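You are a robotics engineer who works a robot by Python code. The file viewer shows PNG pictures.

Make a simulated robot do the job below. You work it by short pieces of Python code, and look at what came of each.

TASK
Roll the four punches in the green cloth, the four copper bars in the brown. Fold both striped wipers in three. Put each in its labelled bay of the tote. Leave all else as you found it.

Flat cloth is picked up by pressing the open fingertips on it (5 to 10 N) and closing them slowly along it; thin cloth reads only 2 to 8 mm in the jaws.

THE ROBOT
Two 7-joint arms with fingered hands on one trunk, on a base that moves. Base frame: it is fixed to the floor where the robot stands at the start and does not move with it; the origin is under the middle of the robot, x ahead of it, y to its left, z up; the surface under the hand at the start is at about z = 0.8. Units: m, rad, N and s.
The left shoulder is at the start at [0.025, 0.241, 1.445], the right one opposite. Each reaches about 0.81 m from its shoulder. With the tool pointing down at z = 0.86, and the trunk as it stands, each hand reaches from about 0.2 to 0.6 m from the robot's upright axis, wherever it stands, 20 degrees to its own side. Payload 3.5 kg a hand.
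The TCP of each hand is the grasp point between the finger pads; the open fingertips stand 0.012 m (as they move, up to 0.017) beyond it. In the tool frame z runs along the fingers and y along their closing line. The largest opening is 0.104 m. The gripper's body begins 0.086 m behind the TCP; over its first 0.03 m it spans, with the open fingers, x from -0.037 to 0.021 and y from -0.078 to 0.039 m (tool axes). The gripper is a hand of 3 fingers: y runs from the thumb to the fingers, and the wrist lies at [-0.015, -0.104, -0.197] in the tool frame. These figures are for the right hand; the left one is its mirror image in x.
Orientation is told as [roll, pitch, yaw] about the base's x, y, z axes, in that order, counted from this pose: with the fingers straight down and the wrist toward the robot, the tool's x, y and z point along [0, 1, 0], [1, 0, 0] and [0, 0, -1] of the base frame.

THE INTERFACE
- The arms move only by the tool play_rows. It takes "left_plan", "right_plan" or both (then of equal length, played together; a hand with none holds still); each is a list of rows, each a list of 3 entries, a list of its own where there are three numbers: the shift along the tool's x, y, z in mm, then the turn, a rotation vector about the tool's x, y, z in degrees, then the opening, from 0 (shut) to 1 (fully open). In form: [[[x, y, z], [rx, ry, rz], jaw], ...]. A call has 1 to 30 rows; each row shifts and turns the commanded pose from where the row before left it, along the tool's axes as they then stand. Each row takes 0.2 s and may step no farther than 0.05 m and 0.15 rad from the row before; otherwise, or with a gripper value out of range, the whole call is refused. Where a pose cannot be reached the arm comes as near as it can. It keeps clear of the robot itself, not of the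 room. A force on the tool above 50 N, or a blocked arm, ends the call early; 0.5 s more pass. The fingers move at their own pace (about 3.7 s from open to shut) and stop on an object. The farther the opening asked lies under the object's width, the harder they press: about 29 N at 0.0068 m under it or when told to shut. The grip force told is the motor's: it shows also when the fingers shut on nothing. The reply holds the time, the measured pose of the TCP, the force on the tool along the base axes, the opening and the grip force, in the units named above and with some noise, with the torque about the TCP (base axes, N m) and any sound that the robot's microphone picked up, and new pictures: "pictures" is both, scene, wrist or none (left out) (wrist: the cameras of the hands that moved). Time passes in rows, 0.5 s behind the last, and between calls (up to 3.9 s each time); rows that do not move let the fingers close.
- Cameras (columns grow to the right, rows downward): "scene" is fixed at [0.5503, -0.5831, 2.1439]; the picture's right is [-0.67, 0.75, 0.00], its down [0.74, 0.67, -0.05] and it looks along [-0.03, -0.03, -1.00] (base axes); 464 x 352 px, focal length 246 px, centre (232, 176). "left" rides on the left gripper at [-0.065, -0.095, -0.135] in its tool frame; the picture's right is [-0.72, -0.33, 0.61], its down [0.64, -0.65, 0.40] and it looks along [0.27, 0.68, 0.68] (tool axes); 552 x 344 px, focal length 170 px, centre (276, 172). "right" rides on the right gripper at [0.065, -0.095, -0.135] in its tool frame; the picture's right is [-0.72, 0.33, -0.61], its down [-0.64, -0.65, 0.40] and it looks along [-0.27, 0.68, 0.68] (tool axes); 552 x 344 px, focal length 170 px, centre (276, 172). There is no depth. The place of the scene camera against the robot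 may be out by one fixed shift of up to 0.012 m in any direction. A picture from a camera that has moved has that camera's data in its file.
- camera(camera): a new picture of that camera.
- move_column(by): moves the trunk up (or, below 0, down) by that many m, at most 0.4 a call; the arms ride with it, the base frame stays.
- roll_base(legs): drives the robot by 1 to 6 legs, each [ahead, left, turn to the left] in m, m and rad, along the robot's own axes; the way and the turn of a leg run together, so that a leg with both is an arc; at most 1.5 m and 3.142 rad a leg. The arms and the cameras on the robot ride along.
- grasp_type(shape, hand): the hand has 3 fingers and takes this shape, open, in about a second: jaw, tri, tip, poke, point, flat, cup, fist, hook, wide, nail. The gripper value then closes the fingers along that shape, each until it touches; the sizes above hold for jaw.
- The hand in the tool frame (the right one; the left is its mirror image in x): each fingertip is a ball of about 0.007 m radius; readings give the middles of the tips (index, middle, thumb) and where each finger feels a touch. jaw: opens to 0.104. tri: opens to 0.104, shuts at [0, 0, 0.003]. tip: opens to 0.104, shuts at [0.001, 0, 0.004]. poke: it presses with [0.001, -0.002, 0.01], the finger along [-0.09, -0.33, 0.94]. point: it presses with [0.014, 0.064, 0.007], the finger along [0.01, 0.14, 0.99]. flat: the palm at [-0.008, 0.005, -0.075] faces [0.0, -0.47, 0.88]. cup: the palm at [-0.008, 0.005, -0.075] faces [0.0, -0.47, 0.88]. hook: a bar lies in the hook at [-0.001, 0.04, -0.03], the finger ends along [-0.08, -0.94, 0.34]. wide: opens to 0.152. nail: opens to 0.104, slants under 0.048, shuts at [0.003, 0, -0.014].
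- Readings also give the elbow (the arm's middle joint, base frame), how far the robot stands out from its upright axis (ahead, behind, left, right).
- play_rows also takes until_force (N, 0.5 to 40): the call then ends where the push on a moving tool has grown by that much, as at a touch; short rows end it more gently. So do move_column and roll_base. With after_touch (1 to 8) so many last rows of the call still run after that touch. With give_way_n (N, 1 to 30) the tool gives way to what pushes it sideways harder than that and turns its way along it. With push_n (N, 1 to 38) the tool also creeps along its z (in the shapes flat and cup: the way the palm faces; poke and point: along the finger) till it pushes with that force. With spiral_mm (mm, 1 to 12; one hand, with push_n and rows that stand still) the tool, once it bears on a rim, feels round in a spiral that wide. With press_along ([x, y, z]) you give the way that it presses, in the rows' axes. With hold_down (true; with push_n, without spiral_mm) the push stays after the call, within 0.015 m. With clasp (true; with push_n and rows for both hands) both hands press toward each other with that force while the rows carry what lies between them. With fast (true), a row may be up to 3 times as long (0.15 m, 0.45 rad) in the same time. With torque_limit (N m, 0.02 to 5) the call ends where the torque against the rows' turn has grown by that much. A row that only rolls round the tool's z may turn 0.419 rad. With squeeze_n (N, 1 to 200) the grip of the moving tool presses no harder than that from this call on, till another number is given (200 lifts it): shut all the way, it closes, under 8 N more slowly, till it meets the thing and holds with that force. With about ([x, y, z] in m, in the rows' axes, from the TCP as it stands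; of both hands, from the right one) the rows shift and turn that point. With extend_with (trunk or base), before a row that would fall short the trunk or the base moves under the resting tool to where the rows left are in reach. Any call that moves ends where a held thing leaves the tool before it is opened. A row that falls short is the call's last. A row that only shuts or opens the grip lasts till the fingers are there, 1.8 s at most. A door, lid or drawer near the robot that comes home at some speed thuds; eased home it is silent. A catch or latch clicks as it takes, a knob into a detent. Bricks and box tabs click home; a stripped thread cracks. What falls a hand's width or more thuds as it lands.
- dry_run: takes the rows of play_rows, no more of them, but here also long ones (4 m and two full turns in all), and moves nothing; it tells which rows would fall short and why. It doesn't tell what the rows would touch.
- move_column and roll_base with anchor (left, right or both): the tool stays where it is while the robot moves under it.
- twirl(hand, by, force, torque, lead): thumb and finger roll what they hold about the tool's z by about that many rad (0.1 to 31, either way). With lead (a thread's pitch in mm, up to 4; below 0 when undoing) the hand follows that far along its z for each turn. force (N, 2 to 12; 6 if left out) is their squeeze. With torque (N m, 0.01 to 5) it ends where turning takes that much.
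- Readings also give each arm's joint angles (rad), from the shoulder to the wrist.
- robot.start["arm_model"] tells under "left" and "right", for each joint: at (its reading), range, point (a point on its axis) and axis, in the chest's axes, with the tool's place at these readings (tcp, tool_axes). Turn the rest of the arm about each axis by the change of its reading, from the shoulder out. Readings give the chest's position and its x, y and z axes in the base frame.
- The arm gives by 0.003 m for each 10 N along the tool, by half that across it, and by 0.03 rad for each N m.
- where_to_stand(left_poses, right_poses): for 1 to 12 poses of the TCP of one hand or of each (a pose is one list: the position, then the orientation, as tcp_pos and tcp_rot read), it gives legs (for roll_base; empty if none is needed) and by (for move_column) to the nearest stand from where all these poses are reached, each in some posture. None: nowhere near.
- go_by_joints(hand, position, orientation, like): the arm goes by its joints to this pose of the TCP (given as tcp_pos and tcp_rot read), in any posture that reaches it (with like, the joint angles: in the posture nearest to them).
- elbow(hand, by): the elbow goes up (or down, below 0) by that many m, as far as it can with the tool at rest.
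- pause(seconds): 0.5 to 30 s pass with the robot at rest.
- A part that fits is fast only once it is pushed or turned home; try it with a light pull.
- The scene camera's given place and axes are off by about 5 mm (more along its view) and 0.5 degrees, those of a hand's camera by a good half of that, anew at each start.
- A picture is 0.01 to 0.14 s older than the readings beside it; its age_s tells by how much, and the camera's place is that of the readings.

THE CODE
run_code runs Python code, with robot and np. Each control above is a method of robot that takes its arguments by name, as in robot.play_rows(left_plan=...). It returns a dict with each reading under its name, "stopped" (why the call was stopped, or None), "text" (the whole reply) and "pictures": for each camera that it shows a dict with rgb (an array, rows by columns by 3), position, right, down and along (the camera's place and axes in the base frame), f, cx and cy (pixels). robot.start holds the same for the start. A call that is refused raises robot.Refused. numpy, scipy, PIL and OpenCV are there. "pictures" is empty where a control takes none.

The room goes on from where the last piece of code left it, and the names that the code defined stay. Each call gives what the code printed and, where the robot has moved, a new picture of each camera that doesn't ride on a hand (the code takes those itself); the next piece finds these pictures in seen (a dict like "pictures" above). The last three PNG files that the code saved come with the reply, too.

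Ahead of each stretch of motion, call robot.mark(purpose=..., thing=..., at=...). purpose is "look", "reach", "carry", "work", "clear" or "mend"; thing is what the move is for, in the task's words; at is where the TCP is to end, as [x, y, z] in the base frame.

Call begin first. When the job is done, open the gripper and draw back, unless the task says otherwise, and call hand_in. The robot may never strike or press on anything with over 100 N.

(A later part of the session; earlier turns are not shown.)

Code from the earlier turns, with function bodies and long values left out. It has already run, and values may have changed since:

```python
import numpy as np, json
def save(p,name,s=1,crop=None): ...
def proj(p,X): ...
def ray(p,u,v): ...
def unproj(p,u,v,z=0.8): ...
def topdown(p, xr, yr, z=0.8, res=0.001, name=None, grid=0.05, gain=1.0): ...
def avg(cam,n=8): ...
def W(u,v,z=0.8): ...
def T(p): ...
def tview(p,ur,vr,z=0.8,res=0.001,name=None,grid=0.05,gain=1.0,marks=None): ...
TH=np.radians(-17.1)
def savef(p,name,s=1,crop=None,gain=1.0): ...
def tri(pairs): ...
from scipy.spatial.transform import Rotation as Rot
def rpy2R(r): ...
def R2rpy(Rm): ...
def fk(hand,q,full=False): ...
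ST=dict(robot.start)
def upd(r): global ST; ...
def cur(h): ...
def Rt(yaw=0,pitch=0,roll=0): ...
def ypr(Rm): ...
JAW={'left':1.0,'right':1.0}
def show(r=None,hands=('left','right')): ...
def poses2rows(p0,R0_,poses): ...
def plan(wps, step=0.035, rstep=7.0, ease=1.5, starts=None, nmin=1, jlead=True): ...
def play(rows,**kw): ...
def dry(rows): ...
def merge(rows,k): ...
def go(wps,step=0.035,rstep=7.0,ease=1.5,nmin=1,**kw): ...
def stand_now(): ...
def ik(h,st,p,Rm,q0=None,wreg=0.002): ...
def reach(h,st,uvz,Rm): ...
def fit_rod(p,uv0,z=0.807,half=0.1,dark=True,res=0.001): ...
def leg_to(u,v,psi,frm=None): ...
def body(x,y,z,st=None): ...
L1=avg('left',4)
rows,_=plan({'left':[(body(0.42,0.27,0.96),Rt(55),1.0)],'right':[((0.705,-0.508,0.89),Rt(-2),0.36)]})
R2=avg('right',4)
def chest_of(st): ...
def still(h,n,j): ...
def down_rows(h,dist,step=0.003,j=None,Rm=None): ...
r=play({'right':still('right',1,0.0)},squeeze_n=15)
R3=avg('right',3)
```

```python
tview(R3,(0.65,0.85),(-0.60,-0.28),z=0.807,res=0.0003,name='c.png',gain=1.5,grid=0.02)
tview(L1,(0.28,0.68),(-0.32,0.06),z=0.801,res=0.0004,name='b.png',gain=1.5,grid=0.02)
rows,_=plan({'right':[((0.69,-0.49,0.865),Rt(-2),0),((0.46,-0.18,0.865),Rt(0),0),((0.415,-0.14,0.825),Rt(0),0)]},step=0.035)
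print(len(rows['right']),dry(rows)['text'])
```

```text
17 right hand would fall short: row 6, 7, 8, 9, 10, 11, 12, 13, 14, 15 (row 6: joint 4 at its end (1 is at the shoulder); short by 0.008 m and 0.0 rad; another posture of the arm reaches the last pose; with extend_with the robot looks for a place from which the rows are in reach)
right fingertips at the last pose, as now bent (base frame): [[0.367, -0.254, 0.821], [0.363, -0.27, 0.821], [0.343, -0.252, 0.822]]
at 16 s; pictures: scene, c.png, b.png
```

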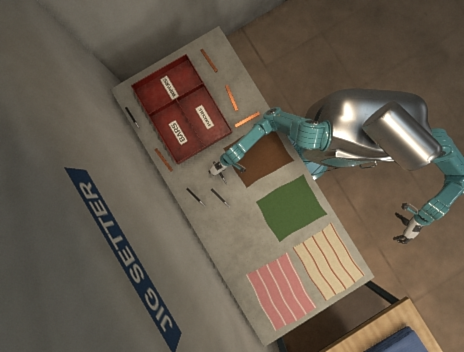

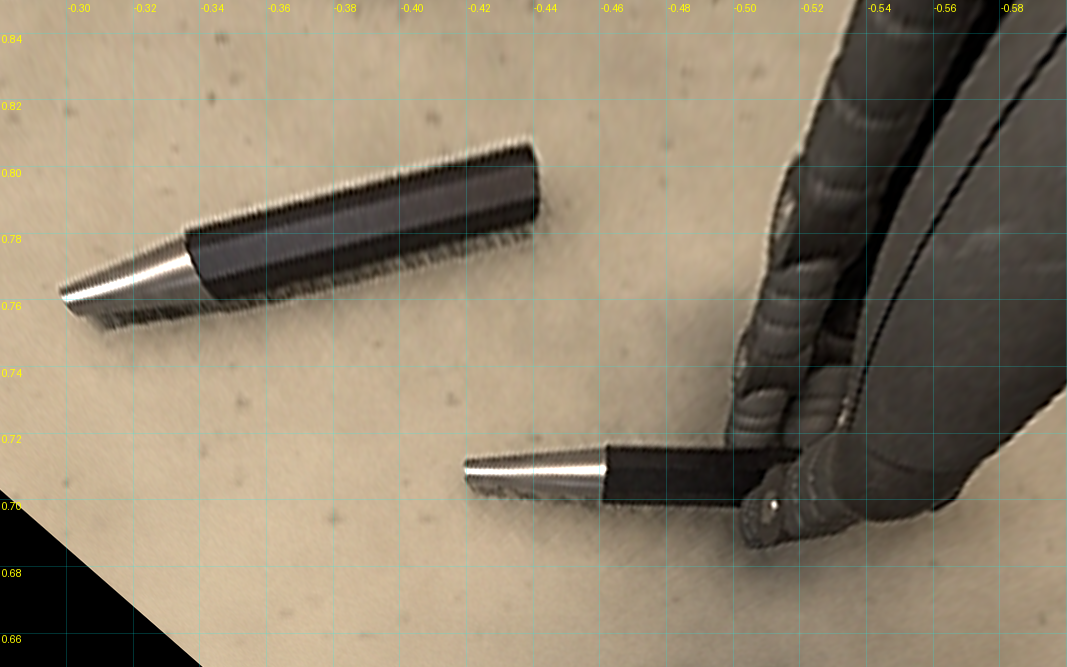

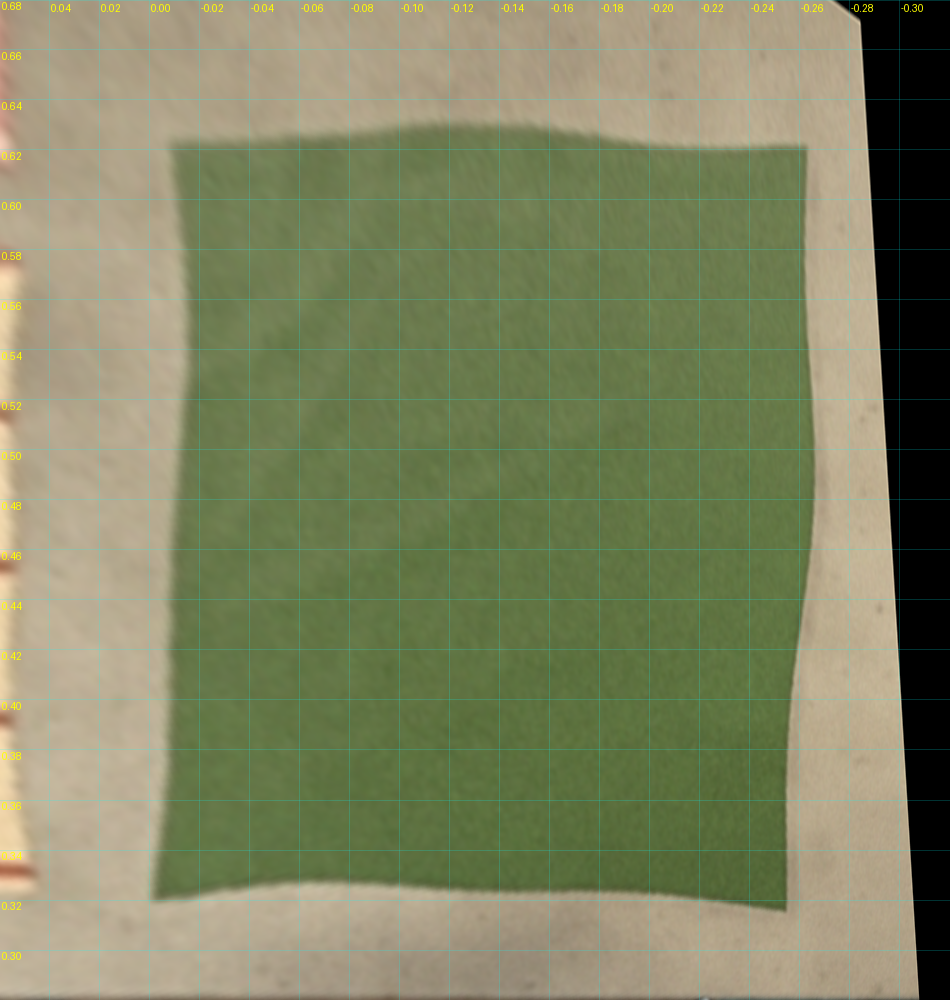

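```python
wp={'right':[((0.70,-0.48,0.86),Rt(-2),0),((0.63,-0.27,0.865),Rt(0),0),((0.47,-0.145,0.855),Rt(0),0),((0.412,-0.142,0.824),Rt(-1),0)]}
rows,_=plan(wp,step=0.035)
t=dry(rows)['text']; print(len(rows['right']),t)
if t.startswith('every'):
    robot.mark(purpose='carry',thing='first punch to the green cloth',at=list(W(0.412,-0.142,0.814)))
    r=play(rows); show(r,['right']); print(ST['right_joint angles'])
    R4=avg('right',3); savef(R4,'a.png',2,None,1.3)
    tview(R4,(0.28,0.68),(-0.32,0.06),z=0.801,res=0.0004,name='b.png',gain=1.5,grid=0.02)
```

```text
18 every row is in reach
right fingertips at the last pose, as now bent (base frame): [[0.363, -0.255, 0.819], [0.359, -0.271, 0.819], [0.34, -0.253, 0.82]]
stopped: None clock 19.6
right uvz [ 0.4124 -0.1419  0.8231] ypr [-0.9 -0.1 -0. ] F [-0.4  1.1 -0.4] w 0.0076 g 15.1 elbow [ 0.3  -0.4   0.89]
[0.024, -0.037, -0.634, 2.222, -0.84, -2.004, 1.171]
at 20 s; pictures: scene, a.png, b.png
```

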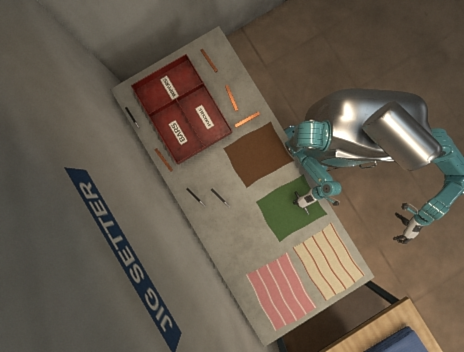

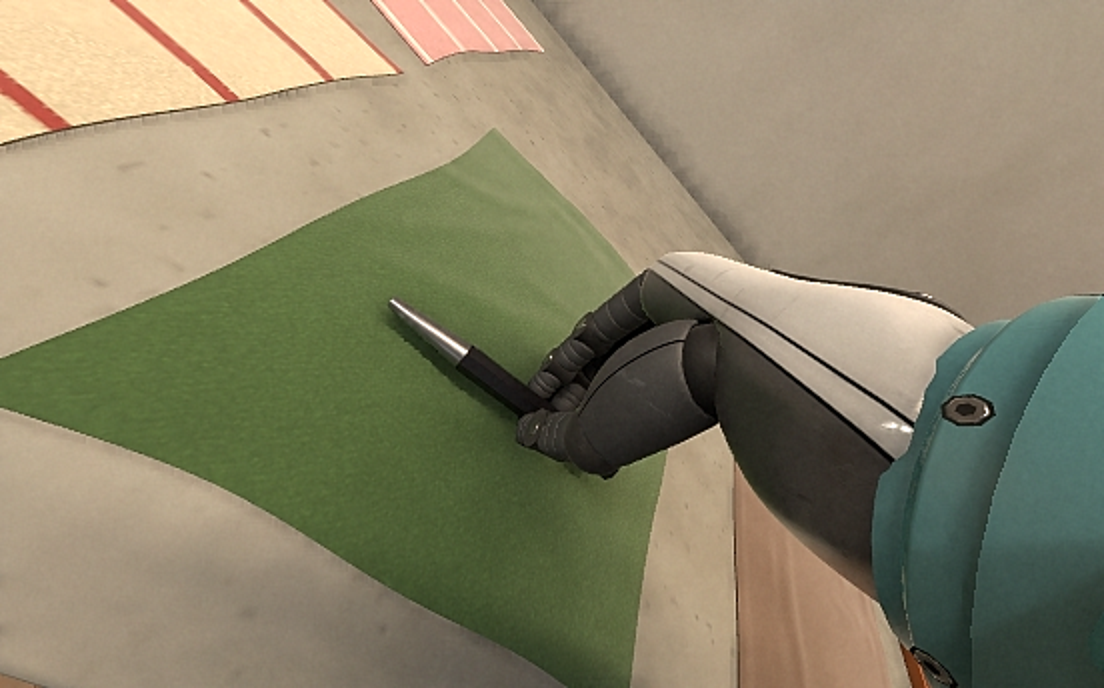

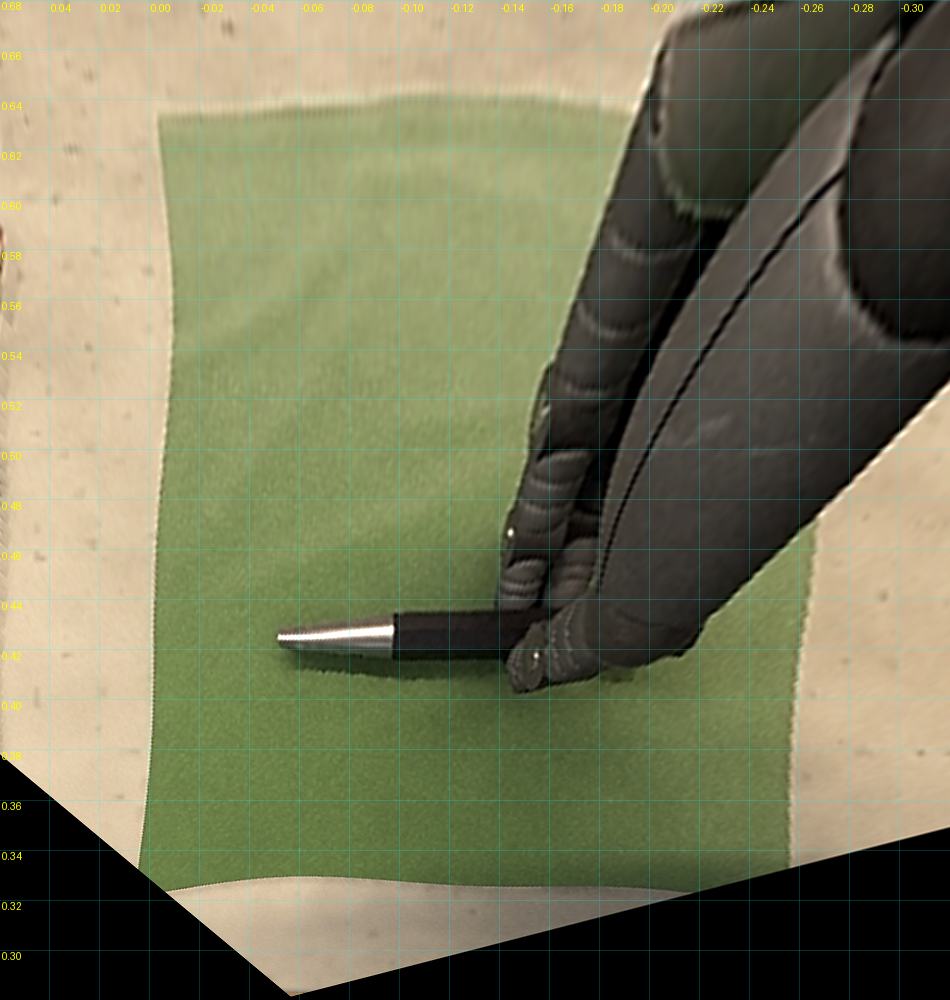

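```python
r=play({'right':down_rows('right',0.012,0.002)},until_force=3); show(r,['right'])
zc=T(cur('right')[0])[2]
robot.mark(purpose='clear',thing='first punch',at=list(W(0.42,-0.142,0.85)))
r=play({'right':down_rows('right',-0.001,-0.001,j=0.2)+still('right',2,0.2)}); show(r,['right'])
wp={'right':[((0.425,-0.143,0.85),Rt(-1),0.22),((0.60,-0.22,0.875),Rt(5),0.33),((0.775,-0.383,0.86),Rt(14.5),0.33)]}
rows,_=plan(wp,step=0.035)
t=dry(rows)['text']; print(len(rows['right']),t)
if t.startswith('every'):
    robot.mark(purpose='reach',thing='second punch',at=list(W(0.781,-0.39,0.813)))
    r=play(rows); show(r,['right']); print(ST['right_joint angles'])
    R5=avg('right',3); savef(R5,'a.png',2,None,1.3)
    tview(R5,(0.72,0.95),(-0.55,-0.28),z=0.807,res=0.0003,name='b.png',gain=1.5,grid=0.02)
    S2=avg('scene',6); tview(S2,(0.28,0.68),(-0.32,0.06),z=0.807,res=0.0006,name='c.png',gain=1.5,grid=0.02)
```

```text
stopped: stopped in row 6 (right hand): the force on the tool changed by as much as was asked; the commanded pose now lies on the row's line, as far along as the tool got clock 21.6
right uvz [ 0.4124 -0.1416  0.8132] ypr [-0.9  0.   0. ] F [-1.   0.4  0.6] w 0.0067 g 14.9 elbow [ 0.3  -0.41  0.89]
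stopped: None clock 23.4
right uvz [ 0.4121 -0.1419  0.8139] ypr [-0.9  0.   0. ] F [-0.3  0.7  0.7] w 0.0197 g 0.0 elbow [ 0.3  -0.41  0.89]
16 right hand would fall short: row 2 (row 2: the arm would meet the robot's body; short by 0.026 m and 0.0 rad; another posture of the arm reaches the last pose; with extend_with the robot looks for a place from which the rows are in reach)
right fingertips at the last pose, as now bent (base frame): [[0.645, -0.589, 0.856], [0.643, -0.606, 0.856], [0.608, -0.594, 0.857]]
at 23 s; pictures: scene
```

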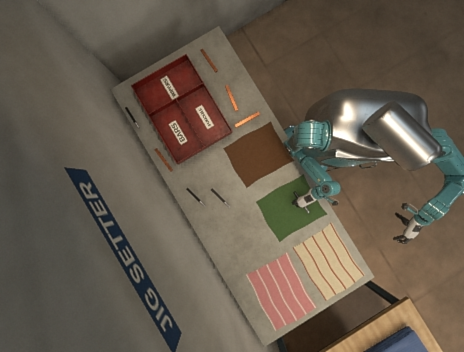

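```python
for w0 in [((0.416,-0.142,0.837),Rt(-1),0.22),((0.416,-0.142,0.837),Rt(3,3),0.22),((0.42,-0.14,0.84),Rt(5,0,0),0.22)]:
  for step in (0.03,0.02):
    wp={'right':[w0,((0.48,-0.15,0.858),Rt(6),0.25),((0.62,-0.24,0.87),Rt(10),0.33),((0.775,-0.383,0.86),Rt(14.5),0.33)]}
    rows,_=plan(wp,step=step); print(len(rows['right']),dry(rows)['text'].split('\n')[0])
```

```text
18 right hand would fall short: row 2 (row 2: the arm would meet the robot's body; short by 0.019 m and 0.017 rad; another posture of the arm reaches the last pose; with extend_with the robot looks for a place from which the rows are in reach)
26 right hand would fall short: row 2 (row 2: the arm would meet the robot's body; short by 0.012 m and 0.0 rad; another posture of the arm reaches the last pose; with extend_with the robot looks for a place from which the rows are in reach)
18 every row is in reach
26 right hand would fall short: row 2 (row 2: the arm would meet the robot's body; short by 0.005 m and 0.017 rad; another posture of the arm reaches the last pose; with extend_with the robot looks for a place from which the rows are in reach)
18 every row is in reach
26 every row is in reach
at 23 s; pictures: scene
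```

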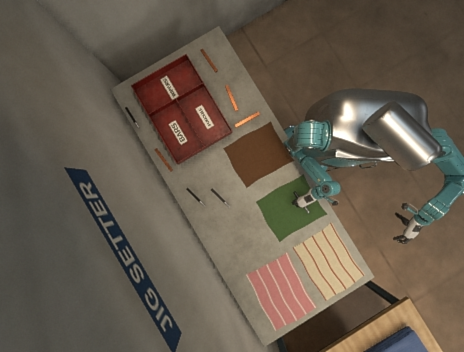

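```python
wp={'right':[((0.418,-0.14,0.84),Rt(5,0,0),0.24),((0.48,-0.15,0.858),Rt(6),0.27),((0.62,-0.24,0.87),Rt(10),0.33),((0.778,-0.387,0.855),Rt(14.5),0.33)]}
rows,_=plan(wp,step=0.03)
t=dry(rows)['text']; print(len(rows['right']),t)
if t.startswith('every'):
    robot.mark(purpose='reach',thing='second punch',at=list(W(0.781,-0.39,0.813)))
    r=play(rows); show(r,['right']); print(ST['right_joint angles'])
    R5=avg('right',3); savef(R5,'a.png',2,None,1.3)
    tview(R5,(0.72,0.95),(-0.55,-0.28),z=0.807,res=0.0003,name='b.png',gain=1.5,grid=0.02)
    S2=avg('scene',6); tview(S2,(0.28,0.68),(-0.32,0.06),z=0.807,res=0.0006,name='c.png',gain=1.5,grid=0.02)
```

```text
18 every row is in reach
right fingertips at the last pose, as now bent (base frame): [[0.647, -0.594, 0.851], [0.645, -0.611, 0.851], [0.61, -0.599, 0.852]]
stopped: None clock 27.4
right uvz [ 0.7769 -0.388   0.8553] ypr [14.2  0.1 -0. ] F [-1.   1.5  0. ] w 0.0319 g 0.0 elbow [ 0.45 -0.54  0.95]
[-0.093, 0.538, 0.763, 1.92, 0.461, -1.419, 0.236]
at 27 s; pictures: scene, a.png, b.png, c.png
```

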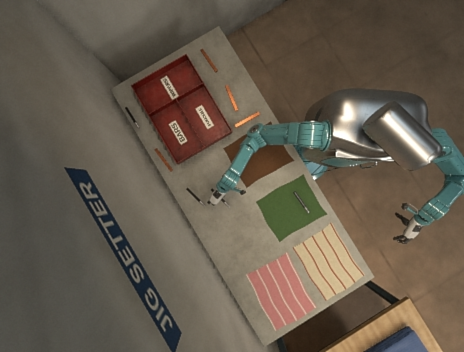

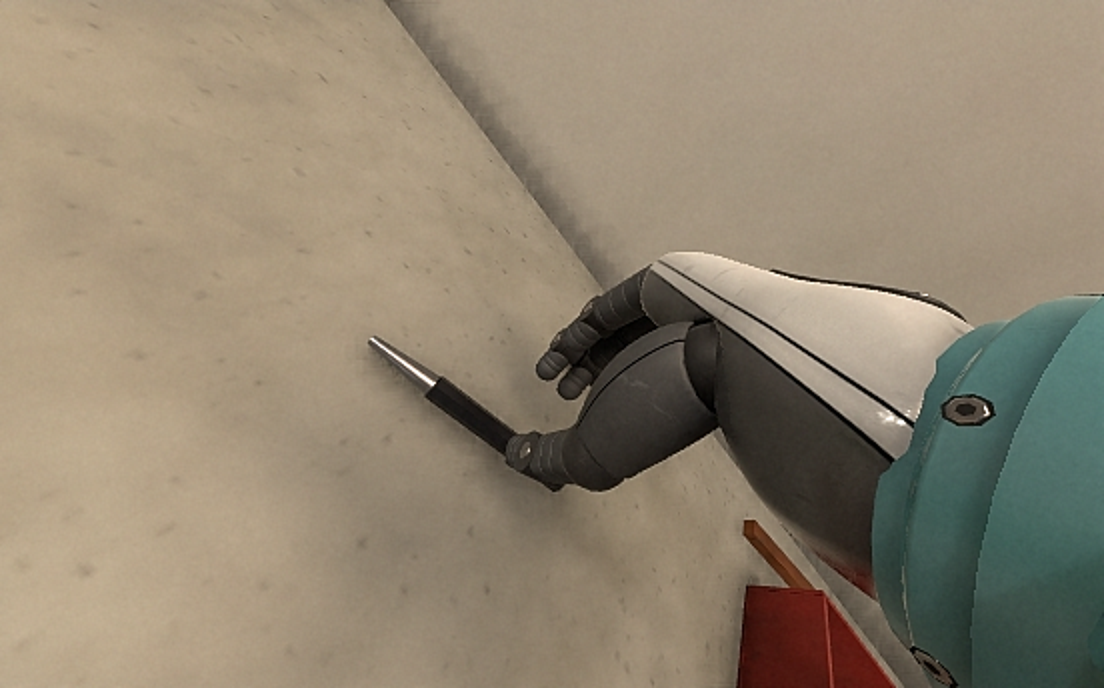

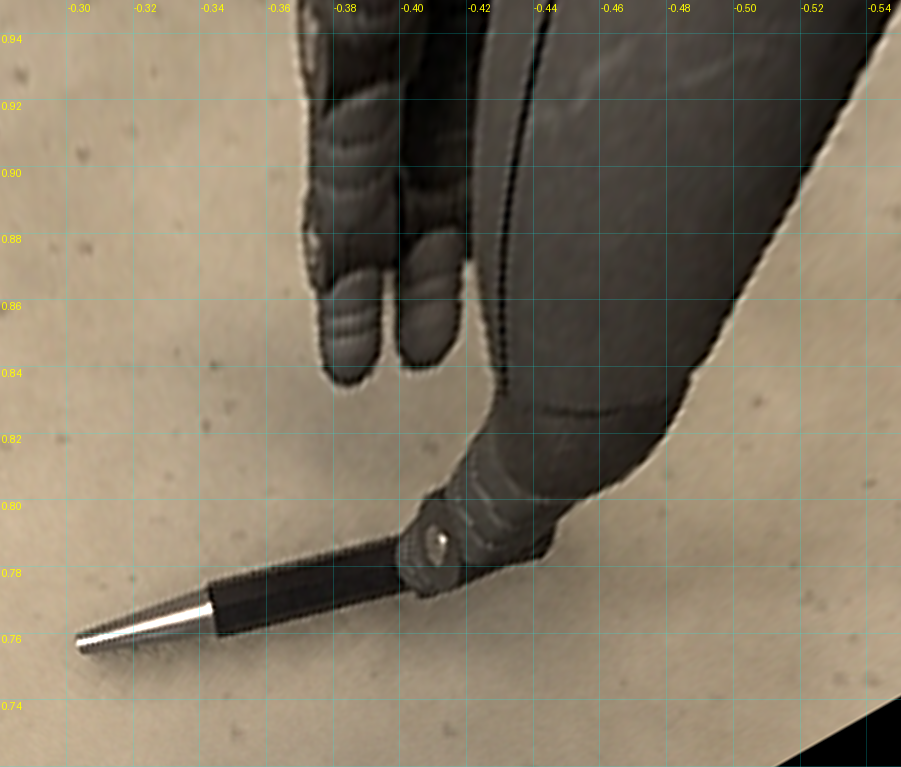

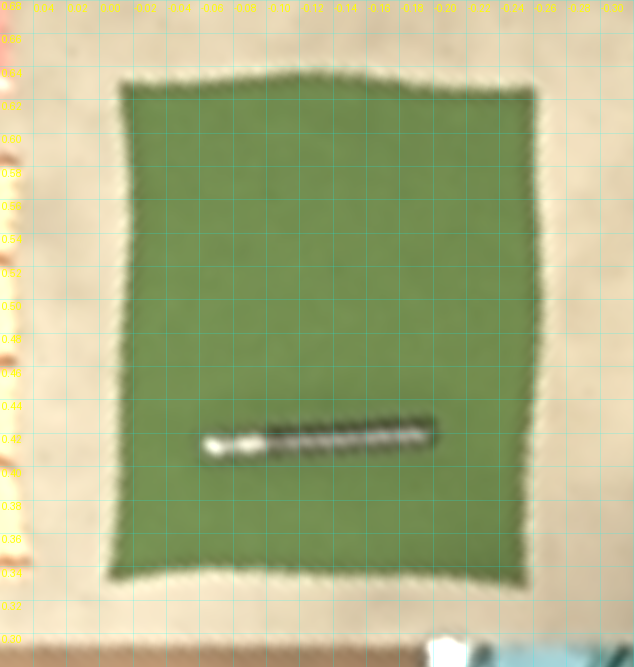

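```python
def gochk(wp,step=0.03,**kw):
    rows,_=plan(wp,step=step,rstep=kw.pop('rstep',7.0),ease=kw.pop('ease',1.5),nmin=kw.pop('nmin',1)); t=dry(rows)['text']
    if not t.startswith('every'): raise RuntimeError(t)
    return play(rows,**kw)
r=gochk({'right':[((0.7785,-0.3885,0.8135),Rt(14.5),0.33)]},step=0.018); show(r,['right'])
r=play({'right':still('right',1,0.0)},squeeze_n=15); show(r,['right']); print(ST.get('right_touch'))
assert ST['right_gripper_width']>0.005
robot.mark(purpose='carry',thing='second punch to the green cloth',at=list(W(0.437,-0.142,0.814)))
r=gochk({'right':[((0.765,-0.37,0.855),Rt(13),0),((0.63,-0.23,0.865),Rt(7),0),((0.48,-0.146,0.85),Rt(3),0),((0.44,-0.142,0.83),Rt(2),0)]},step=0.035); show(r,['right'])
R4=avg('right',3); savef(R4,'a.png',2,None,1.3)
tview(R4,(0.32,0.52),(-0.26,0.02),z=0.809,res=0.0003,name='b.png',gain=1.5,grid=0.02)
```

```text
stopped: None clock 28.6
right uvz [ 0.7783 -0.3886  0.8129] ypr [14.7  0.1  0. ] F [-0.6  0.3  0.4] w 0.0319 g 0.1 elbow [ 0.43 -0.54  0.94]
stopped: None clock 30.6
right uvz [ 0.7784 -0.3883  0.8135] ypr [14.7  0.   0. ] F [-0.8  0.8  1.3] w 0.0059 g 15.0 elbow [ 0.43 -0.54  0.94]
[[0.0064, 0.0029, 0.004], [-0.0117, 0.0031, 0.0044], [0.0001, -0.0099, 0.0044]]
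stopped: None clock 33.9
right uvz [ 0.4406 -0.1422  0.8294] ypr [ 2.   0.1 -0.2] F [-0.5  0.9 -1.2] w 0.0054 g 14.8 elbow [ 0.31 -0.4   0.89]
at 34 s; pictures: scene, a.png, b.png
```

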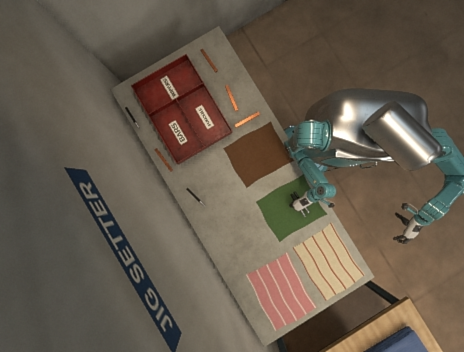

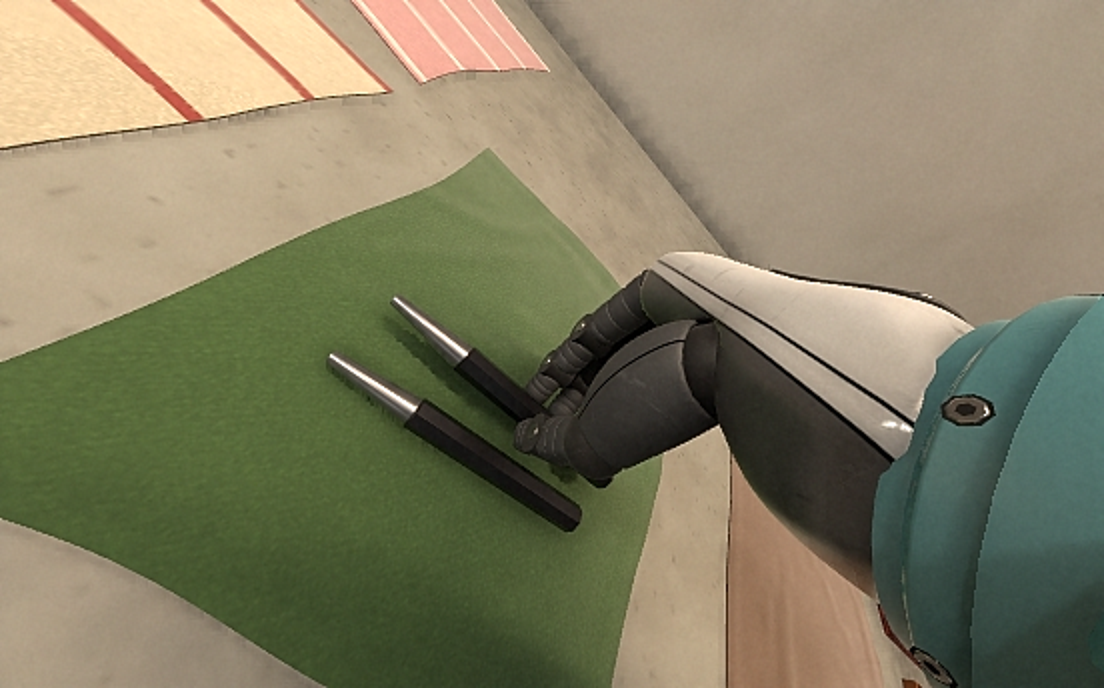

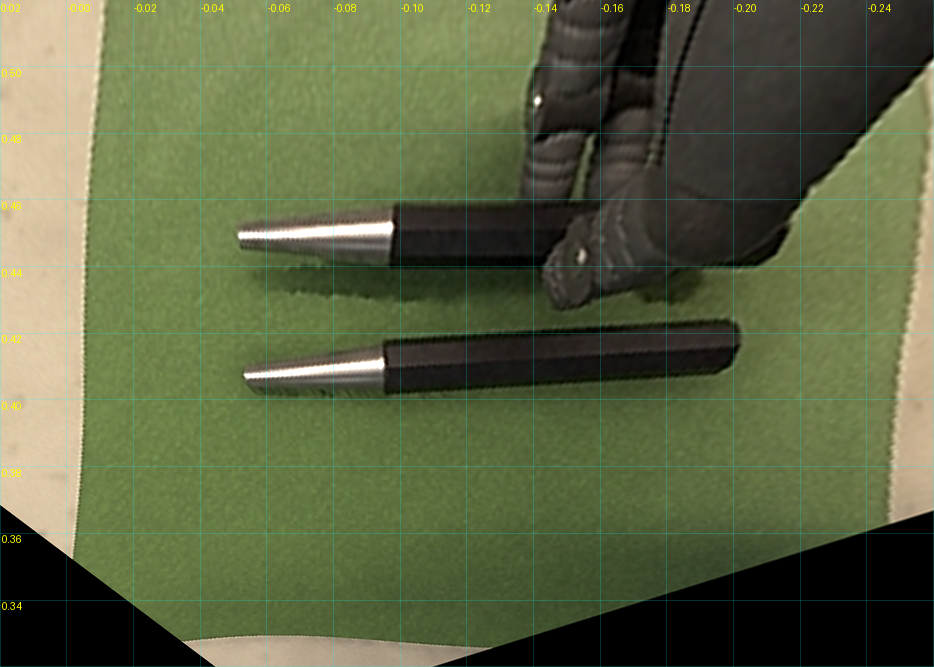

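```python
r=gochk({'right':[((0.4435,-0.142,0.8150),Rt(3.5),0)]},step=0.006,until_force=4); show(r,['right'])
robot.mark(purpose='clear',thing='second punch',at=list(W(0.445,-0.142,0.84)))
r=play({'right':still('right',2,0.155)}); show(r,['right'])
robot.mark(purpose='reach',thing='third punch',at=list(W(0.894,-0.461,0.813)))
r=gochk({'right':[((0.446,-0.141,0.84),Rt(6,0,0),0.16),((0.51,-0.155,0.86),Rt(7),0.25),((0.68,-0.27,0.87),Rt(11),0.33),((0.885,-0.456,0.855),Rt(14.3,-4),0.33)]},step=0.035); show(r,['right']); print(ST['right_joint angles'])
R5=avg('right',3); savef(R5,'a.png',2,None,1.3)
tview(R5,(0.82,1.02),(-0.60,-0.33),z=0.807,res=0.0003,name='b.png',gain=1.5,grid=0.02)
S2=avg('scene',6); tview(S2,(0.28,0.68),(-0.32,0.06),z=0.807,res=0.0006,name='c.png',gain=1.5,grid=0.02)
```

```text
stopped: None clock 35.3
right uvz [ 0.4436 -0.1418  0.8149] ypr [ 3.5 -0.1  0.1] F [-0.1  0.2 -0.1] w 0.0054 g 15.5 elbow [ 0.31 -0.41  0.89]
stopped: None clock 37.0
right uvz [ 0.4434 -0.1419  0.8152] ypr [3.5 0.  0.1] F [0.1 0.2 0.9] w 0.0178 g 0.1 elbow [ 0.31 -0.41  0.89]
stopped: None clock 41.4
right uvz [ 0.8846 -0.4564  0.8567] ypr [14.1 -4.2  0.1] F [-0.9  0.6 -0.3] w 0.0319 g 0.0 elbow [ 0.5  -0.54  0.98]
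[0.037, 0.731, 0.843, 1.417, 0.609, -1.169, -0.047]
at 41 s; pictures: scene, a.png, b.png, c.png
```

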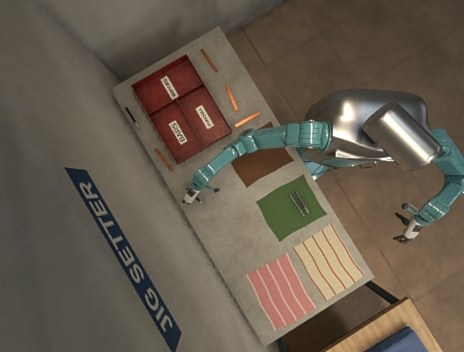

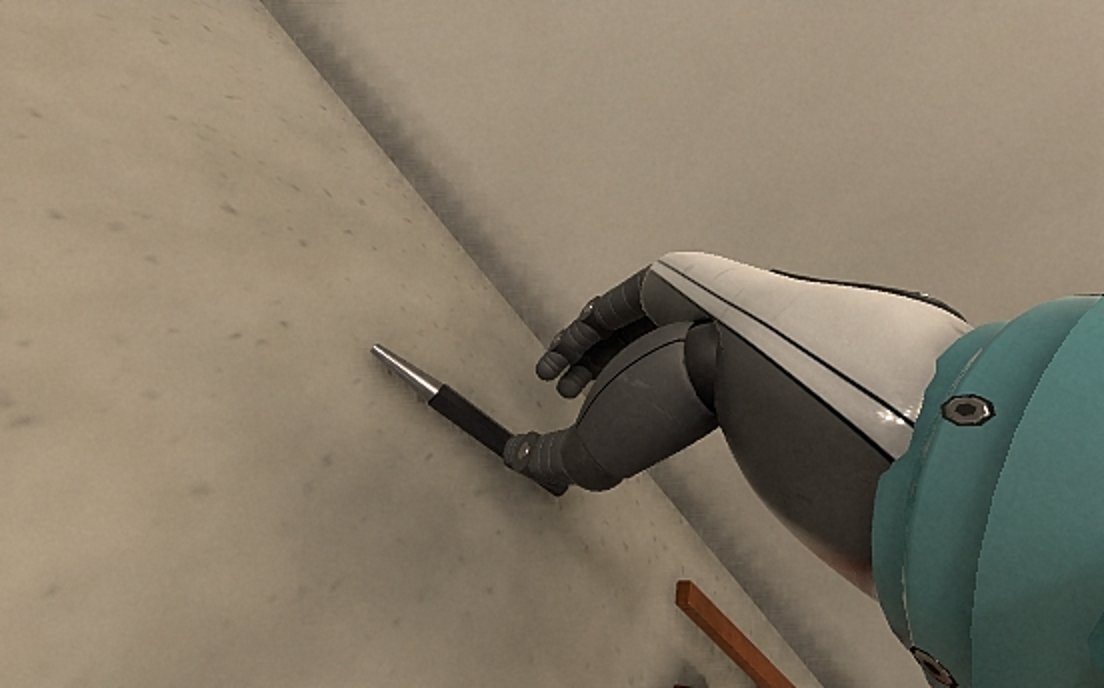

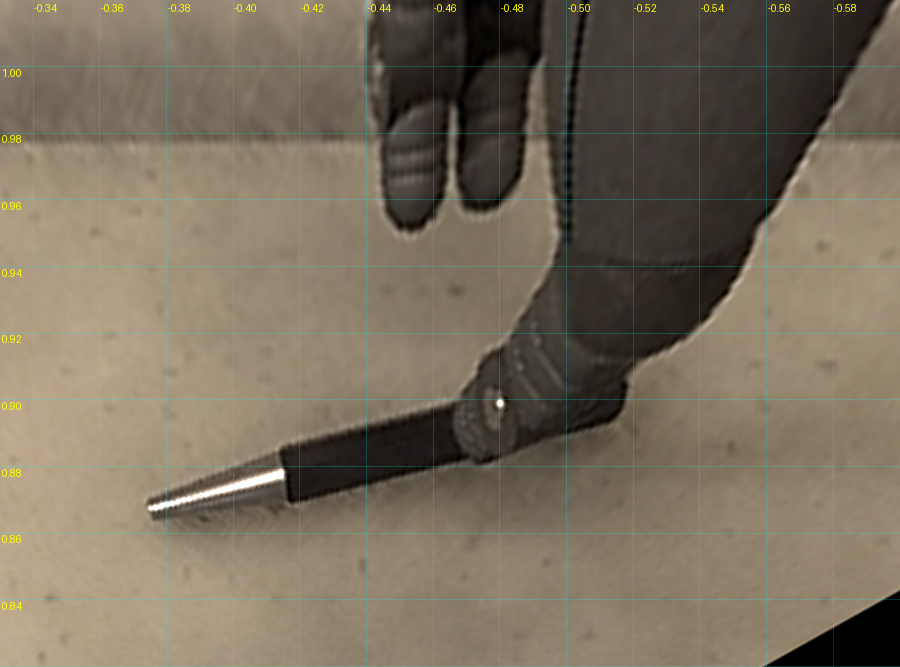

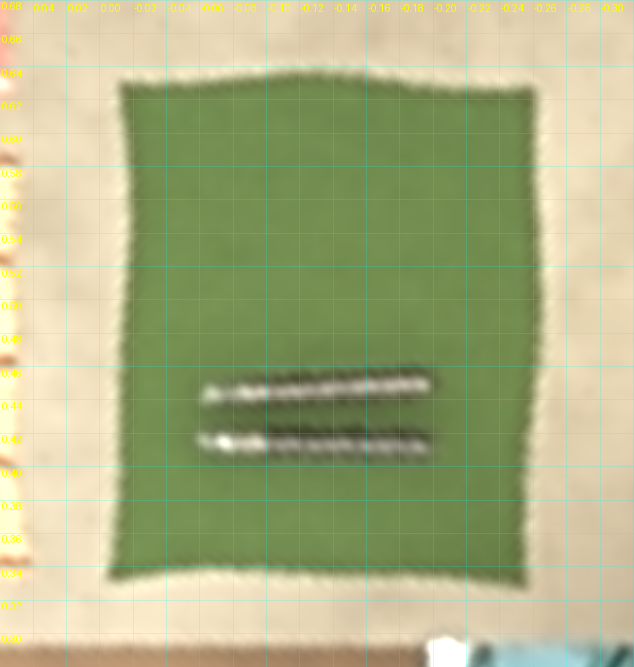

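```python
r=gochk({'right':[((0.8895,-0.4605,0.8130),Rt(14.3,0),0.33)]},step=0.018); show(r,['right'])
r=play({'right':still('right',1,0.0)},squeeze_n=15); show(r,['right']); print(ST.get('right_touch'))
assert ST['right_gripper_width']>0.004
robot.mark(purpose='carry',thing='third punch to the green cloth',at=list(W(0.428,-0.142,0.826)))
r=gochk({'right':[((0.87,-0.44,0.855),Rt(13),0),((0.66,-0.25,0.87),Rt(7),0),((0.48,-0.146,0.858),Rt(3),0),((0.43,-0.142,0.838),Rt(1.5),0)]},step=0.035); show(r,['right']); print(ST.get('right_touch'),ST['right_joint angles'])
R4=avg('right',3); savef(R4,'a.png',2,None,1.3)
tview(R4,(0.32,0.52),(-0.26,0.02),z=0.809,res=0.0003,name='b.png',gain=1.5,grid=0.02)
```

```text
stopped: None clock 42.8
right uvz [ 0.8893 -0.4608  0.8123] ypr [14.5  0.2 -0.2] F [-0.8  0.8  0.4] w 0.0319 g 0.1 elbow [ 0.52 -0.53  0.99]
stopped: None clock 44.2
right uvz [ 0.8894 -0.4607  0.8122] ypr [14.5  0.1 -0.2] F [-0.7  1.2  0.5] w 0.0092 g 15.2 elbow [ 0.52 -0.53  0.99]
[[0.0057, 0.0064, 0.0038], [-0.0108, 0.0068, 0.0042], [-0.0002, -0.0062, 0.0027]]
stopped: None clock 48.4
right uvz [ 0.43   -0.1408  0.8373] ypr [1.5 0.1 0.2] F [-0.6  1.2 -1.4] w 0.0086 g 14.7 elbow [ 0.31 -0.4   0.89]
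[[0.0063, 0.0059, 0.0044], [-0.0104, 0.0075, 0.0044], [0.0004, -0.0071, 0.0025]] [0.051, -0.03, -0.578, 2.271, -0.806, -2.002, 1.072]
at 48 s; pictures: scene, a.png, b.png
```

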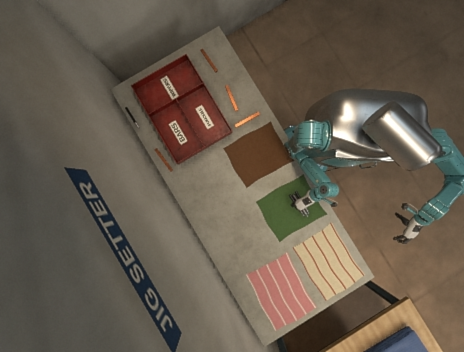

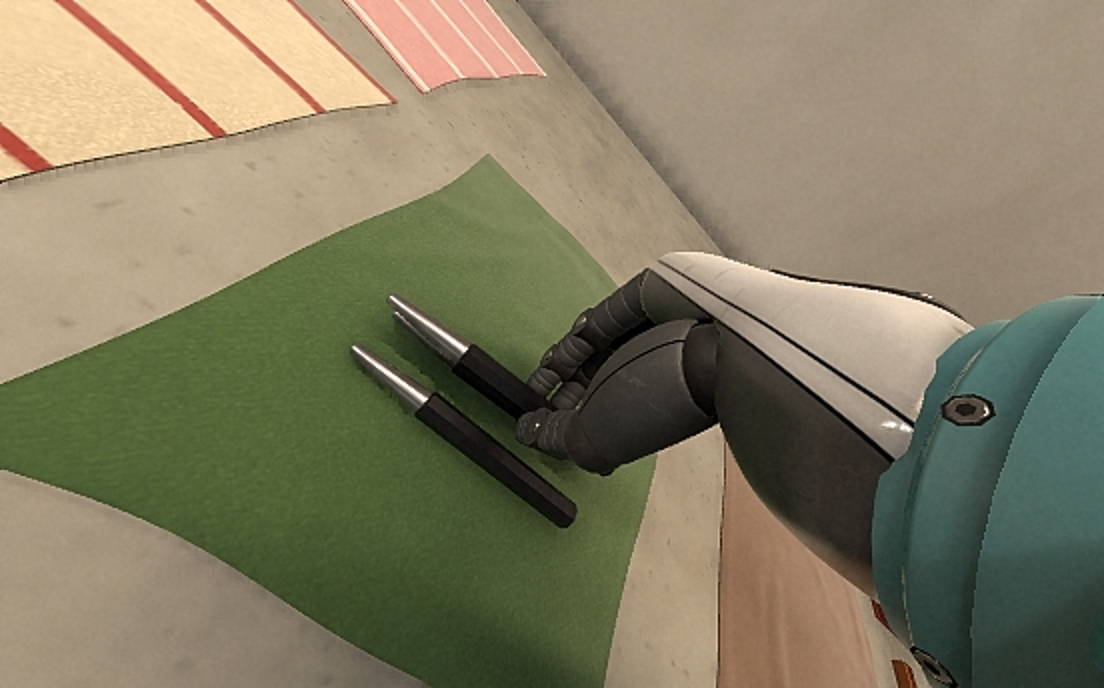

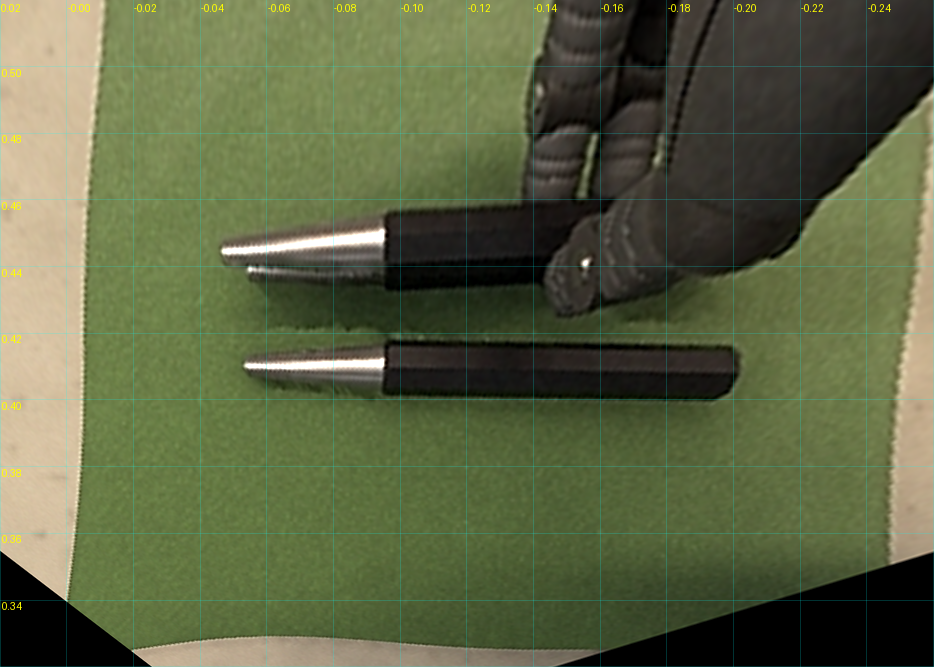

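```python
r=gochk({'right':[((0.4258,-0.1415,0.8268),Rt(0.5),0)]},step=0.006,until_force=4); show(r,['right'])
robot.mark(purpose='clear',thing='third punch',at=list(W(0.62,-0.25,0.91)))
r=play({'right':still('right',2,0.17)}); show(r,['right'])
R4=avg('right',3); savef(R4,'a.png',2,None,1.3)
tview(R4,(0.32,0.52),(-0.26,0.02),z=0.809,res=0.0003,name='b.png',gain=1.5,grid=0.02)
# plan the stand for the far punch
def W2B(st,uvz,Rm):
    c,C=chest_of(st); c0,C0=chest_of(stand_now()); p=c0+C0@(C.T@(W(*uvz)-c)); return p,C0@C.T@Rm
for st in [(0.10,-0.85,55,1.195),(0.10,-0.90,55,1.195),(0.10,-0.85,45,1.195),(0.10,-0.82,35,1.195)]:
    for pit in (-8,-14):
        uvz=(0.965,-1.018,0.812); Rm=Rt(1,pit); q,e,el,_=ik('right',st,W(*uvz),Rm,q0=np.array([0.037,0.731,0.843,1.417,0.609,-1.169,-0.047])); d,wr=reach('right',st,uvz,Rm); print(st,pit,np.round(q,2),round(e,4),np.round(el,2),round(d,3))
```

```text
stopped: None clock 49.5
right uvz [ 0.4262 -0.1416  0.8272] ypr [ 0.5 -0.3 -0.2] F [-0.1  0.5 -0.3] w 0.0086 g 14.5 elbow [ 0.3  -0.4   0.89]
stopped: None clock 50.7
right uvz [ 0.4263 -0.1415  0.8272] ypr [ 0.5 -0.3 -0.1] F [-0.5  0.4  1.1] w 0.0175 g 0.0 elbow [ 0.3  -0.4   0.89]
(0.1, -0.85, 55, 1.195) -8 [ 0.3   0.82  0.73  0.89  0.45 -0.83 -0.01] 0.0 [ 0.55 -1.03  1.01] 0.549
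(0.1, -0.85, 55, 1.195) -14 [ 0.23  0.75  0.79  1.    0.42 -0.74  0.  ] 0.0 [ 0.54 -1.03  0.99] 0.538
(0.1, -0.9, 55, 1.195) -8 [ 0.38  0.76  0.65  0.96  0.32 -0.87  0.11] 0.0 [ 0.56 -1.05  1.  ] 0.542
(0.1, -0.9, 55, 1.195) -14 [ 0.32  0.68  0.72  1.06  0.27 -0.78  0.12] 0.0 [ 0.54 -1.05  0.98] 0.531
(0.1, -0.85, 45, 1.195) -8 [ 0.67  0.71  0.49  0.77  0.29 -0.81 -0.04] 0.0001 [ 0.56 -1.03  1.01] 0.56
(0.1, -0.85, 45, 1.195) -14 [ 0.56  0.66  0.54  0.89  0.28 -0.73 -0.01] 0.0 [ 0.54 -1.03  0.99] 0.549
(0.1, -0.82, 35, 1.195) -8 [ 1.06  0.61  0.37  0.34  0.17 -0.62 -0.19] 0.0005 [ 0.57 -1.01  1.07] 0.582
(0.1, -0.82, 35, 1.195) -14 [ 0.87  0.56  0.41  0.62  0.22 -0.62 -0.16] 0.0001 [ 0.54 -1.01  1.03] 0.571
at 51 s; pictures: scene, a.png, b.png
```

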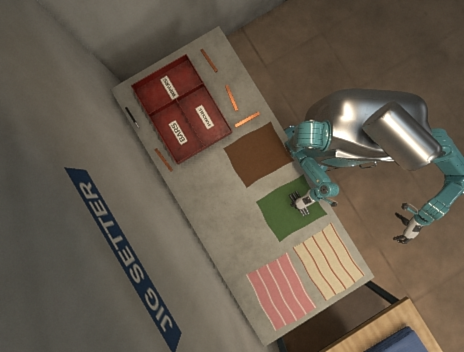

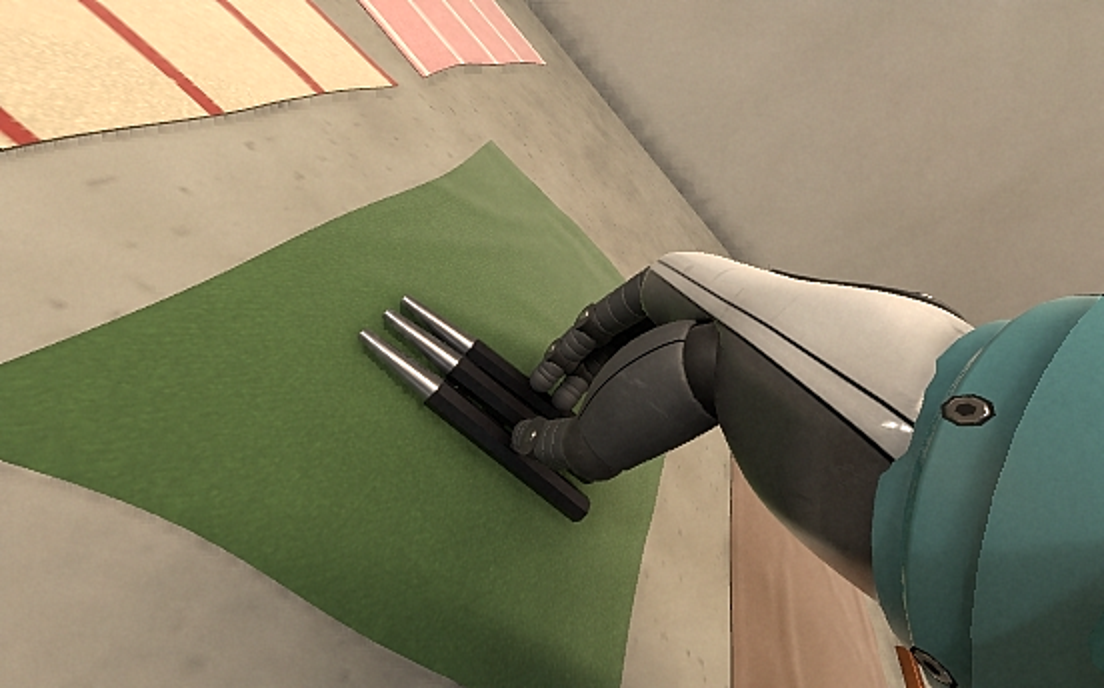

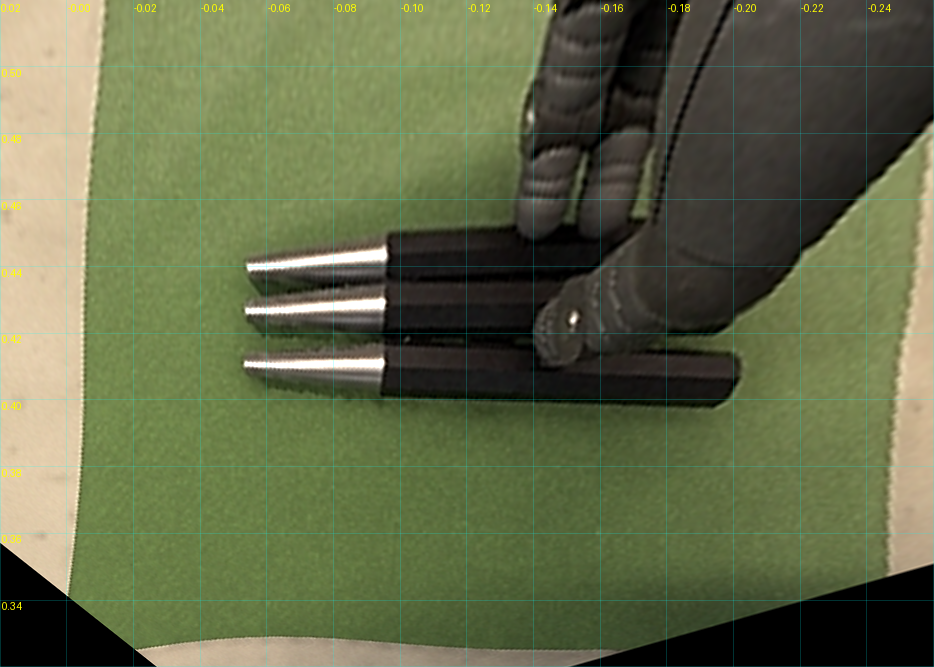

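```python
robot.mark(purpose='reach',thing='fourth punch behind the tote',at=list(W(0.963,-1.018,0.813)))
r=gochk({'right':[((0.432,-0.14,0.848),Rt(6,0,0),0.18),((0.51,-0.16,0.87),Rt(7),0.22),((0.70,-0.29,0.905),Rt(4,-6),0.26),((0.90,-0.47,0.92),Rt(1,-12),0.28)]},step=0.04); show(r,['right'])
R6=avg('right',3)
r=upd(robot.roll_base(legs=[leg_to(0.09,-0.868,54.6)])); show(r); print(stand_now())
R7=avg('right',5); savef(R7,'a.png',2,None,1.5)
tview(R7,(0.82,1.05),(-1.2,-0.85),z=0.807,res=0.0003,name='b.png',gain=1.8,grid=0.02)
S3=avg('scene',6); savef(S3,'c.png',5,(110,20,330,200),1.8)
```

```text
stopped: None clock 54.7
right uvz [ 0.8998 -0.4716  0.9198] ypr [  0.9 -11.5  -0. ] F [-0.4  0.2  0.5] w 0.0286 g 0.0 elbow [ 0.51 -0.53  0.98]
stopped: None clock 57.7
left uvz [ 0.1132 -0.3702  0.9606] ypr [55.1 -0.1  0.1] F [-1.2 -0.3  0.2] w 0.1037 g 0.0 elbow [-0.22 -0.46  1.05]
right uvz [ 0.8971 -1.017   0.9197] ypr [  0.8 -11.6   0. ] F [-0.6  0.9 -0.2] w 0.0286 g 0.1 elbow [ 0.5  -1.07  0.98]
(np.float64(0.09016923976546506), np.float64(-0.8732922238289529), np.float64(54.85791869912126), 1.1959)
at 58 s; pictures: scene, a.png, b.png, c.png
```

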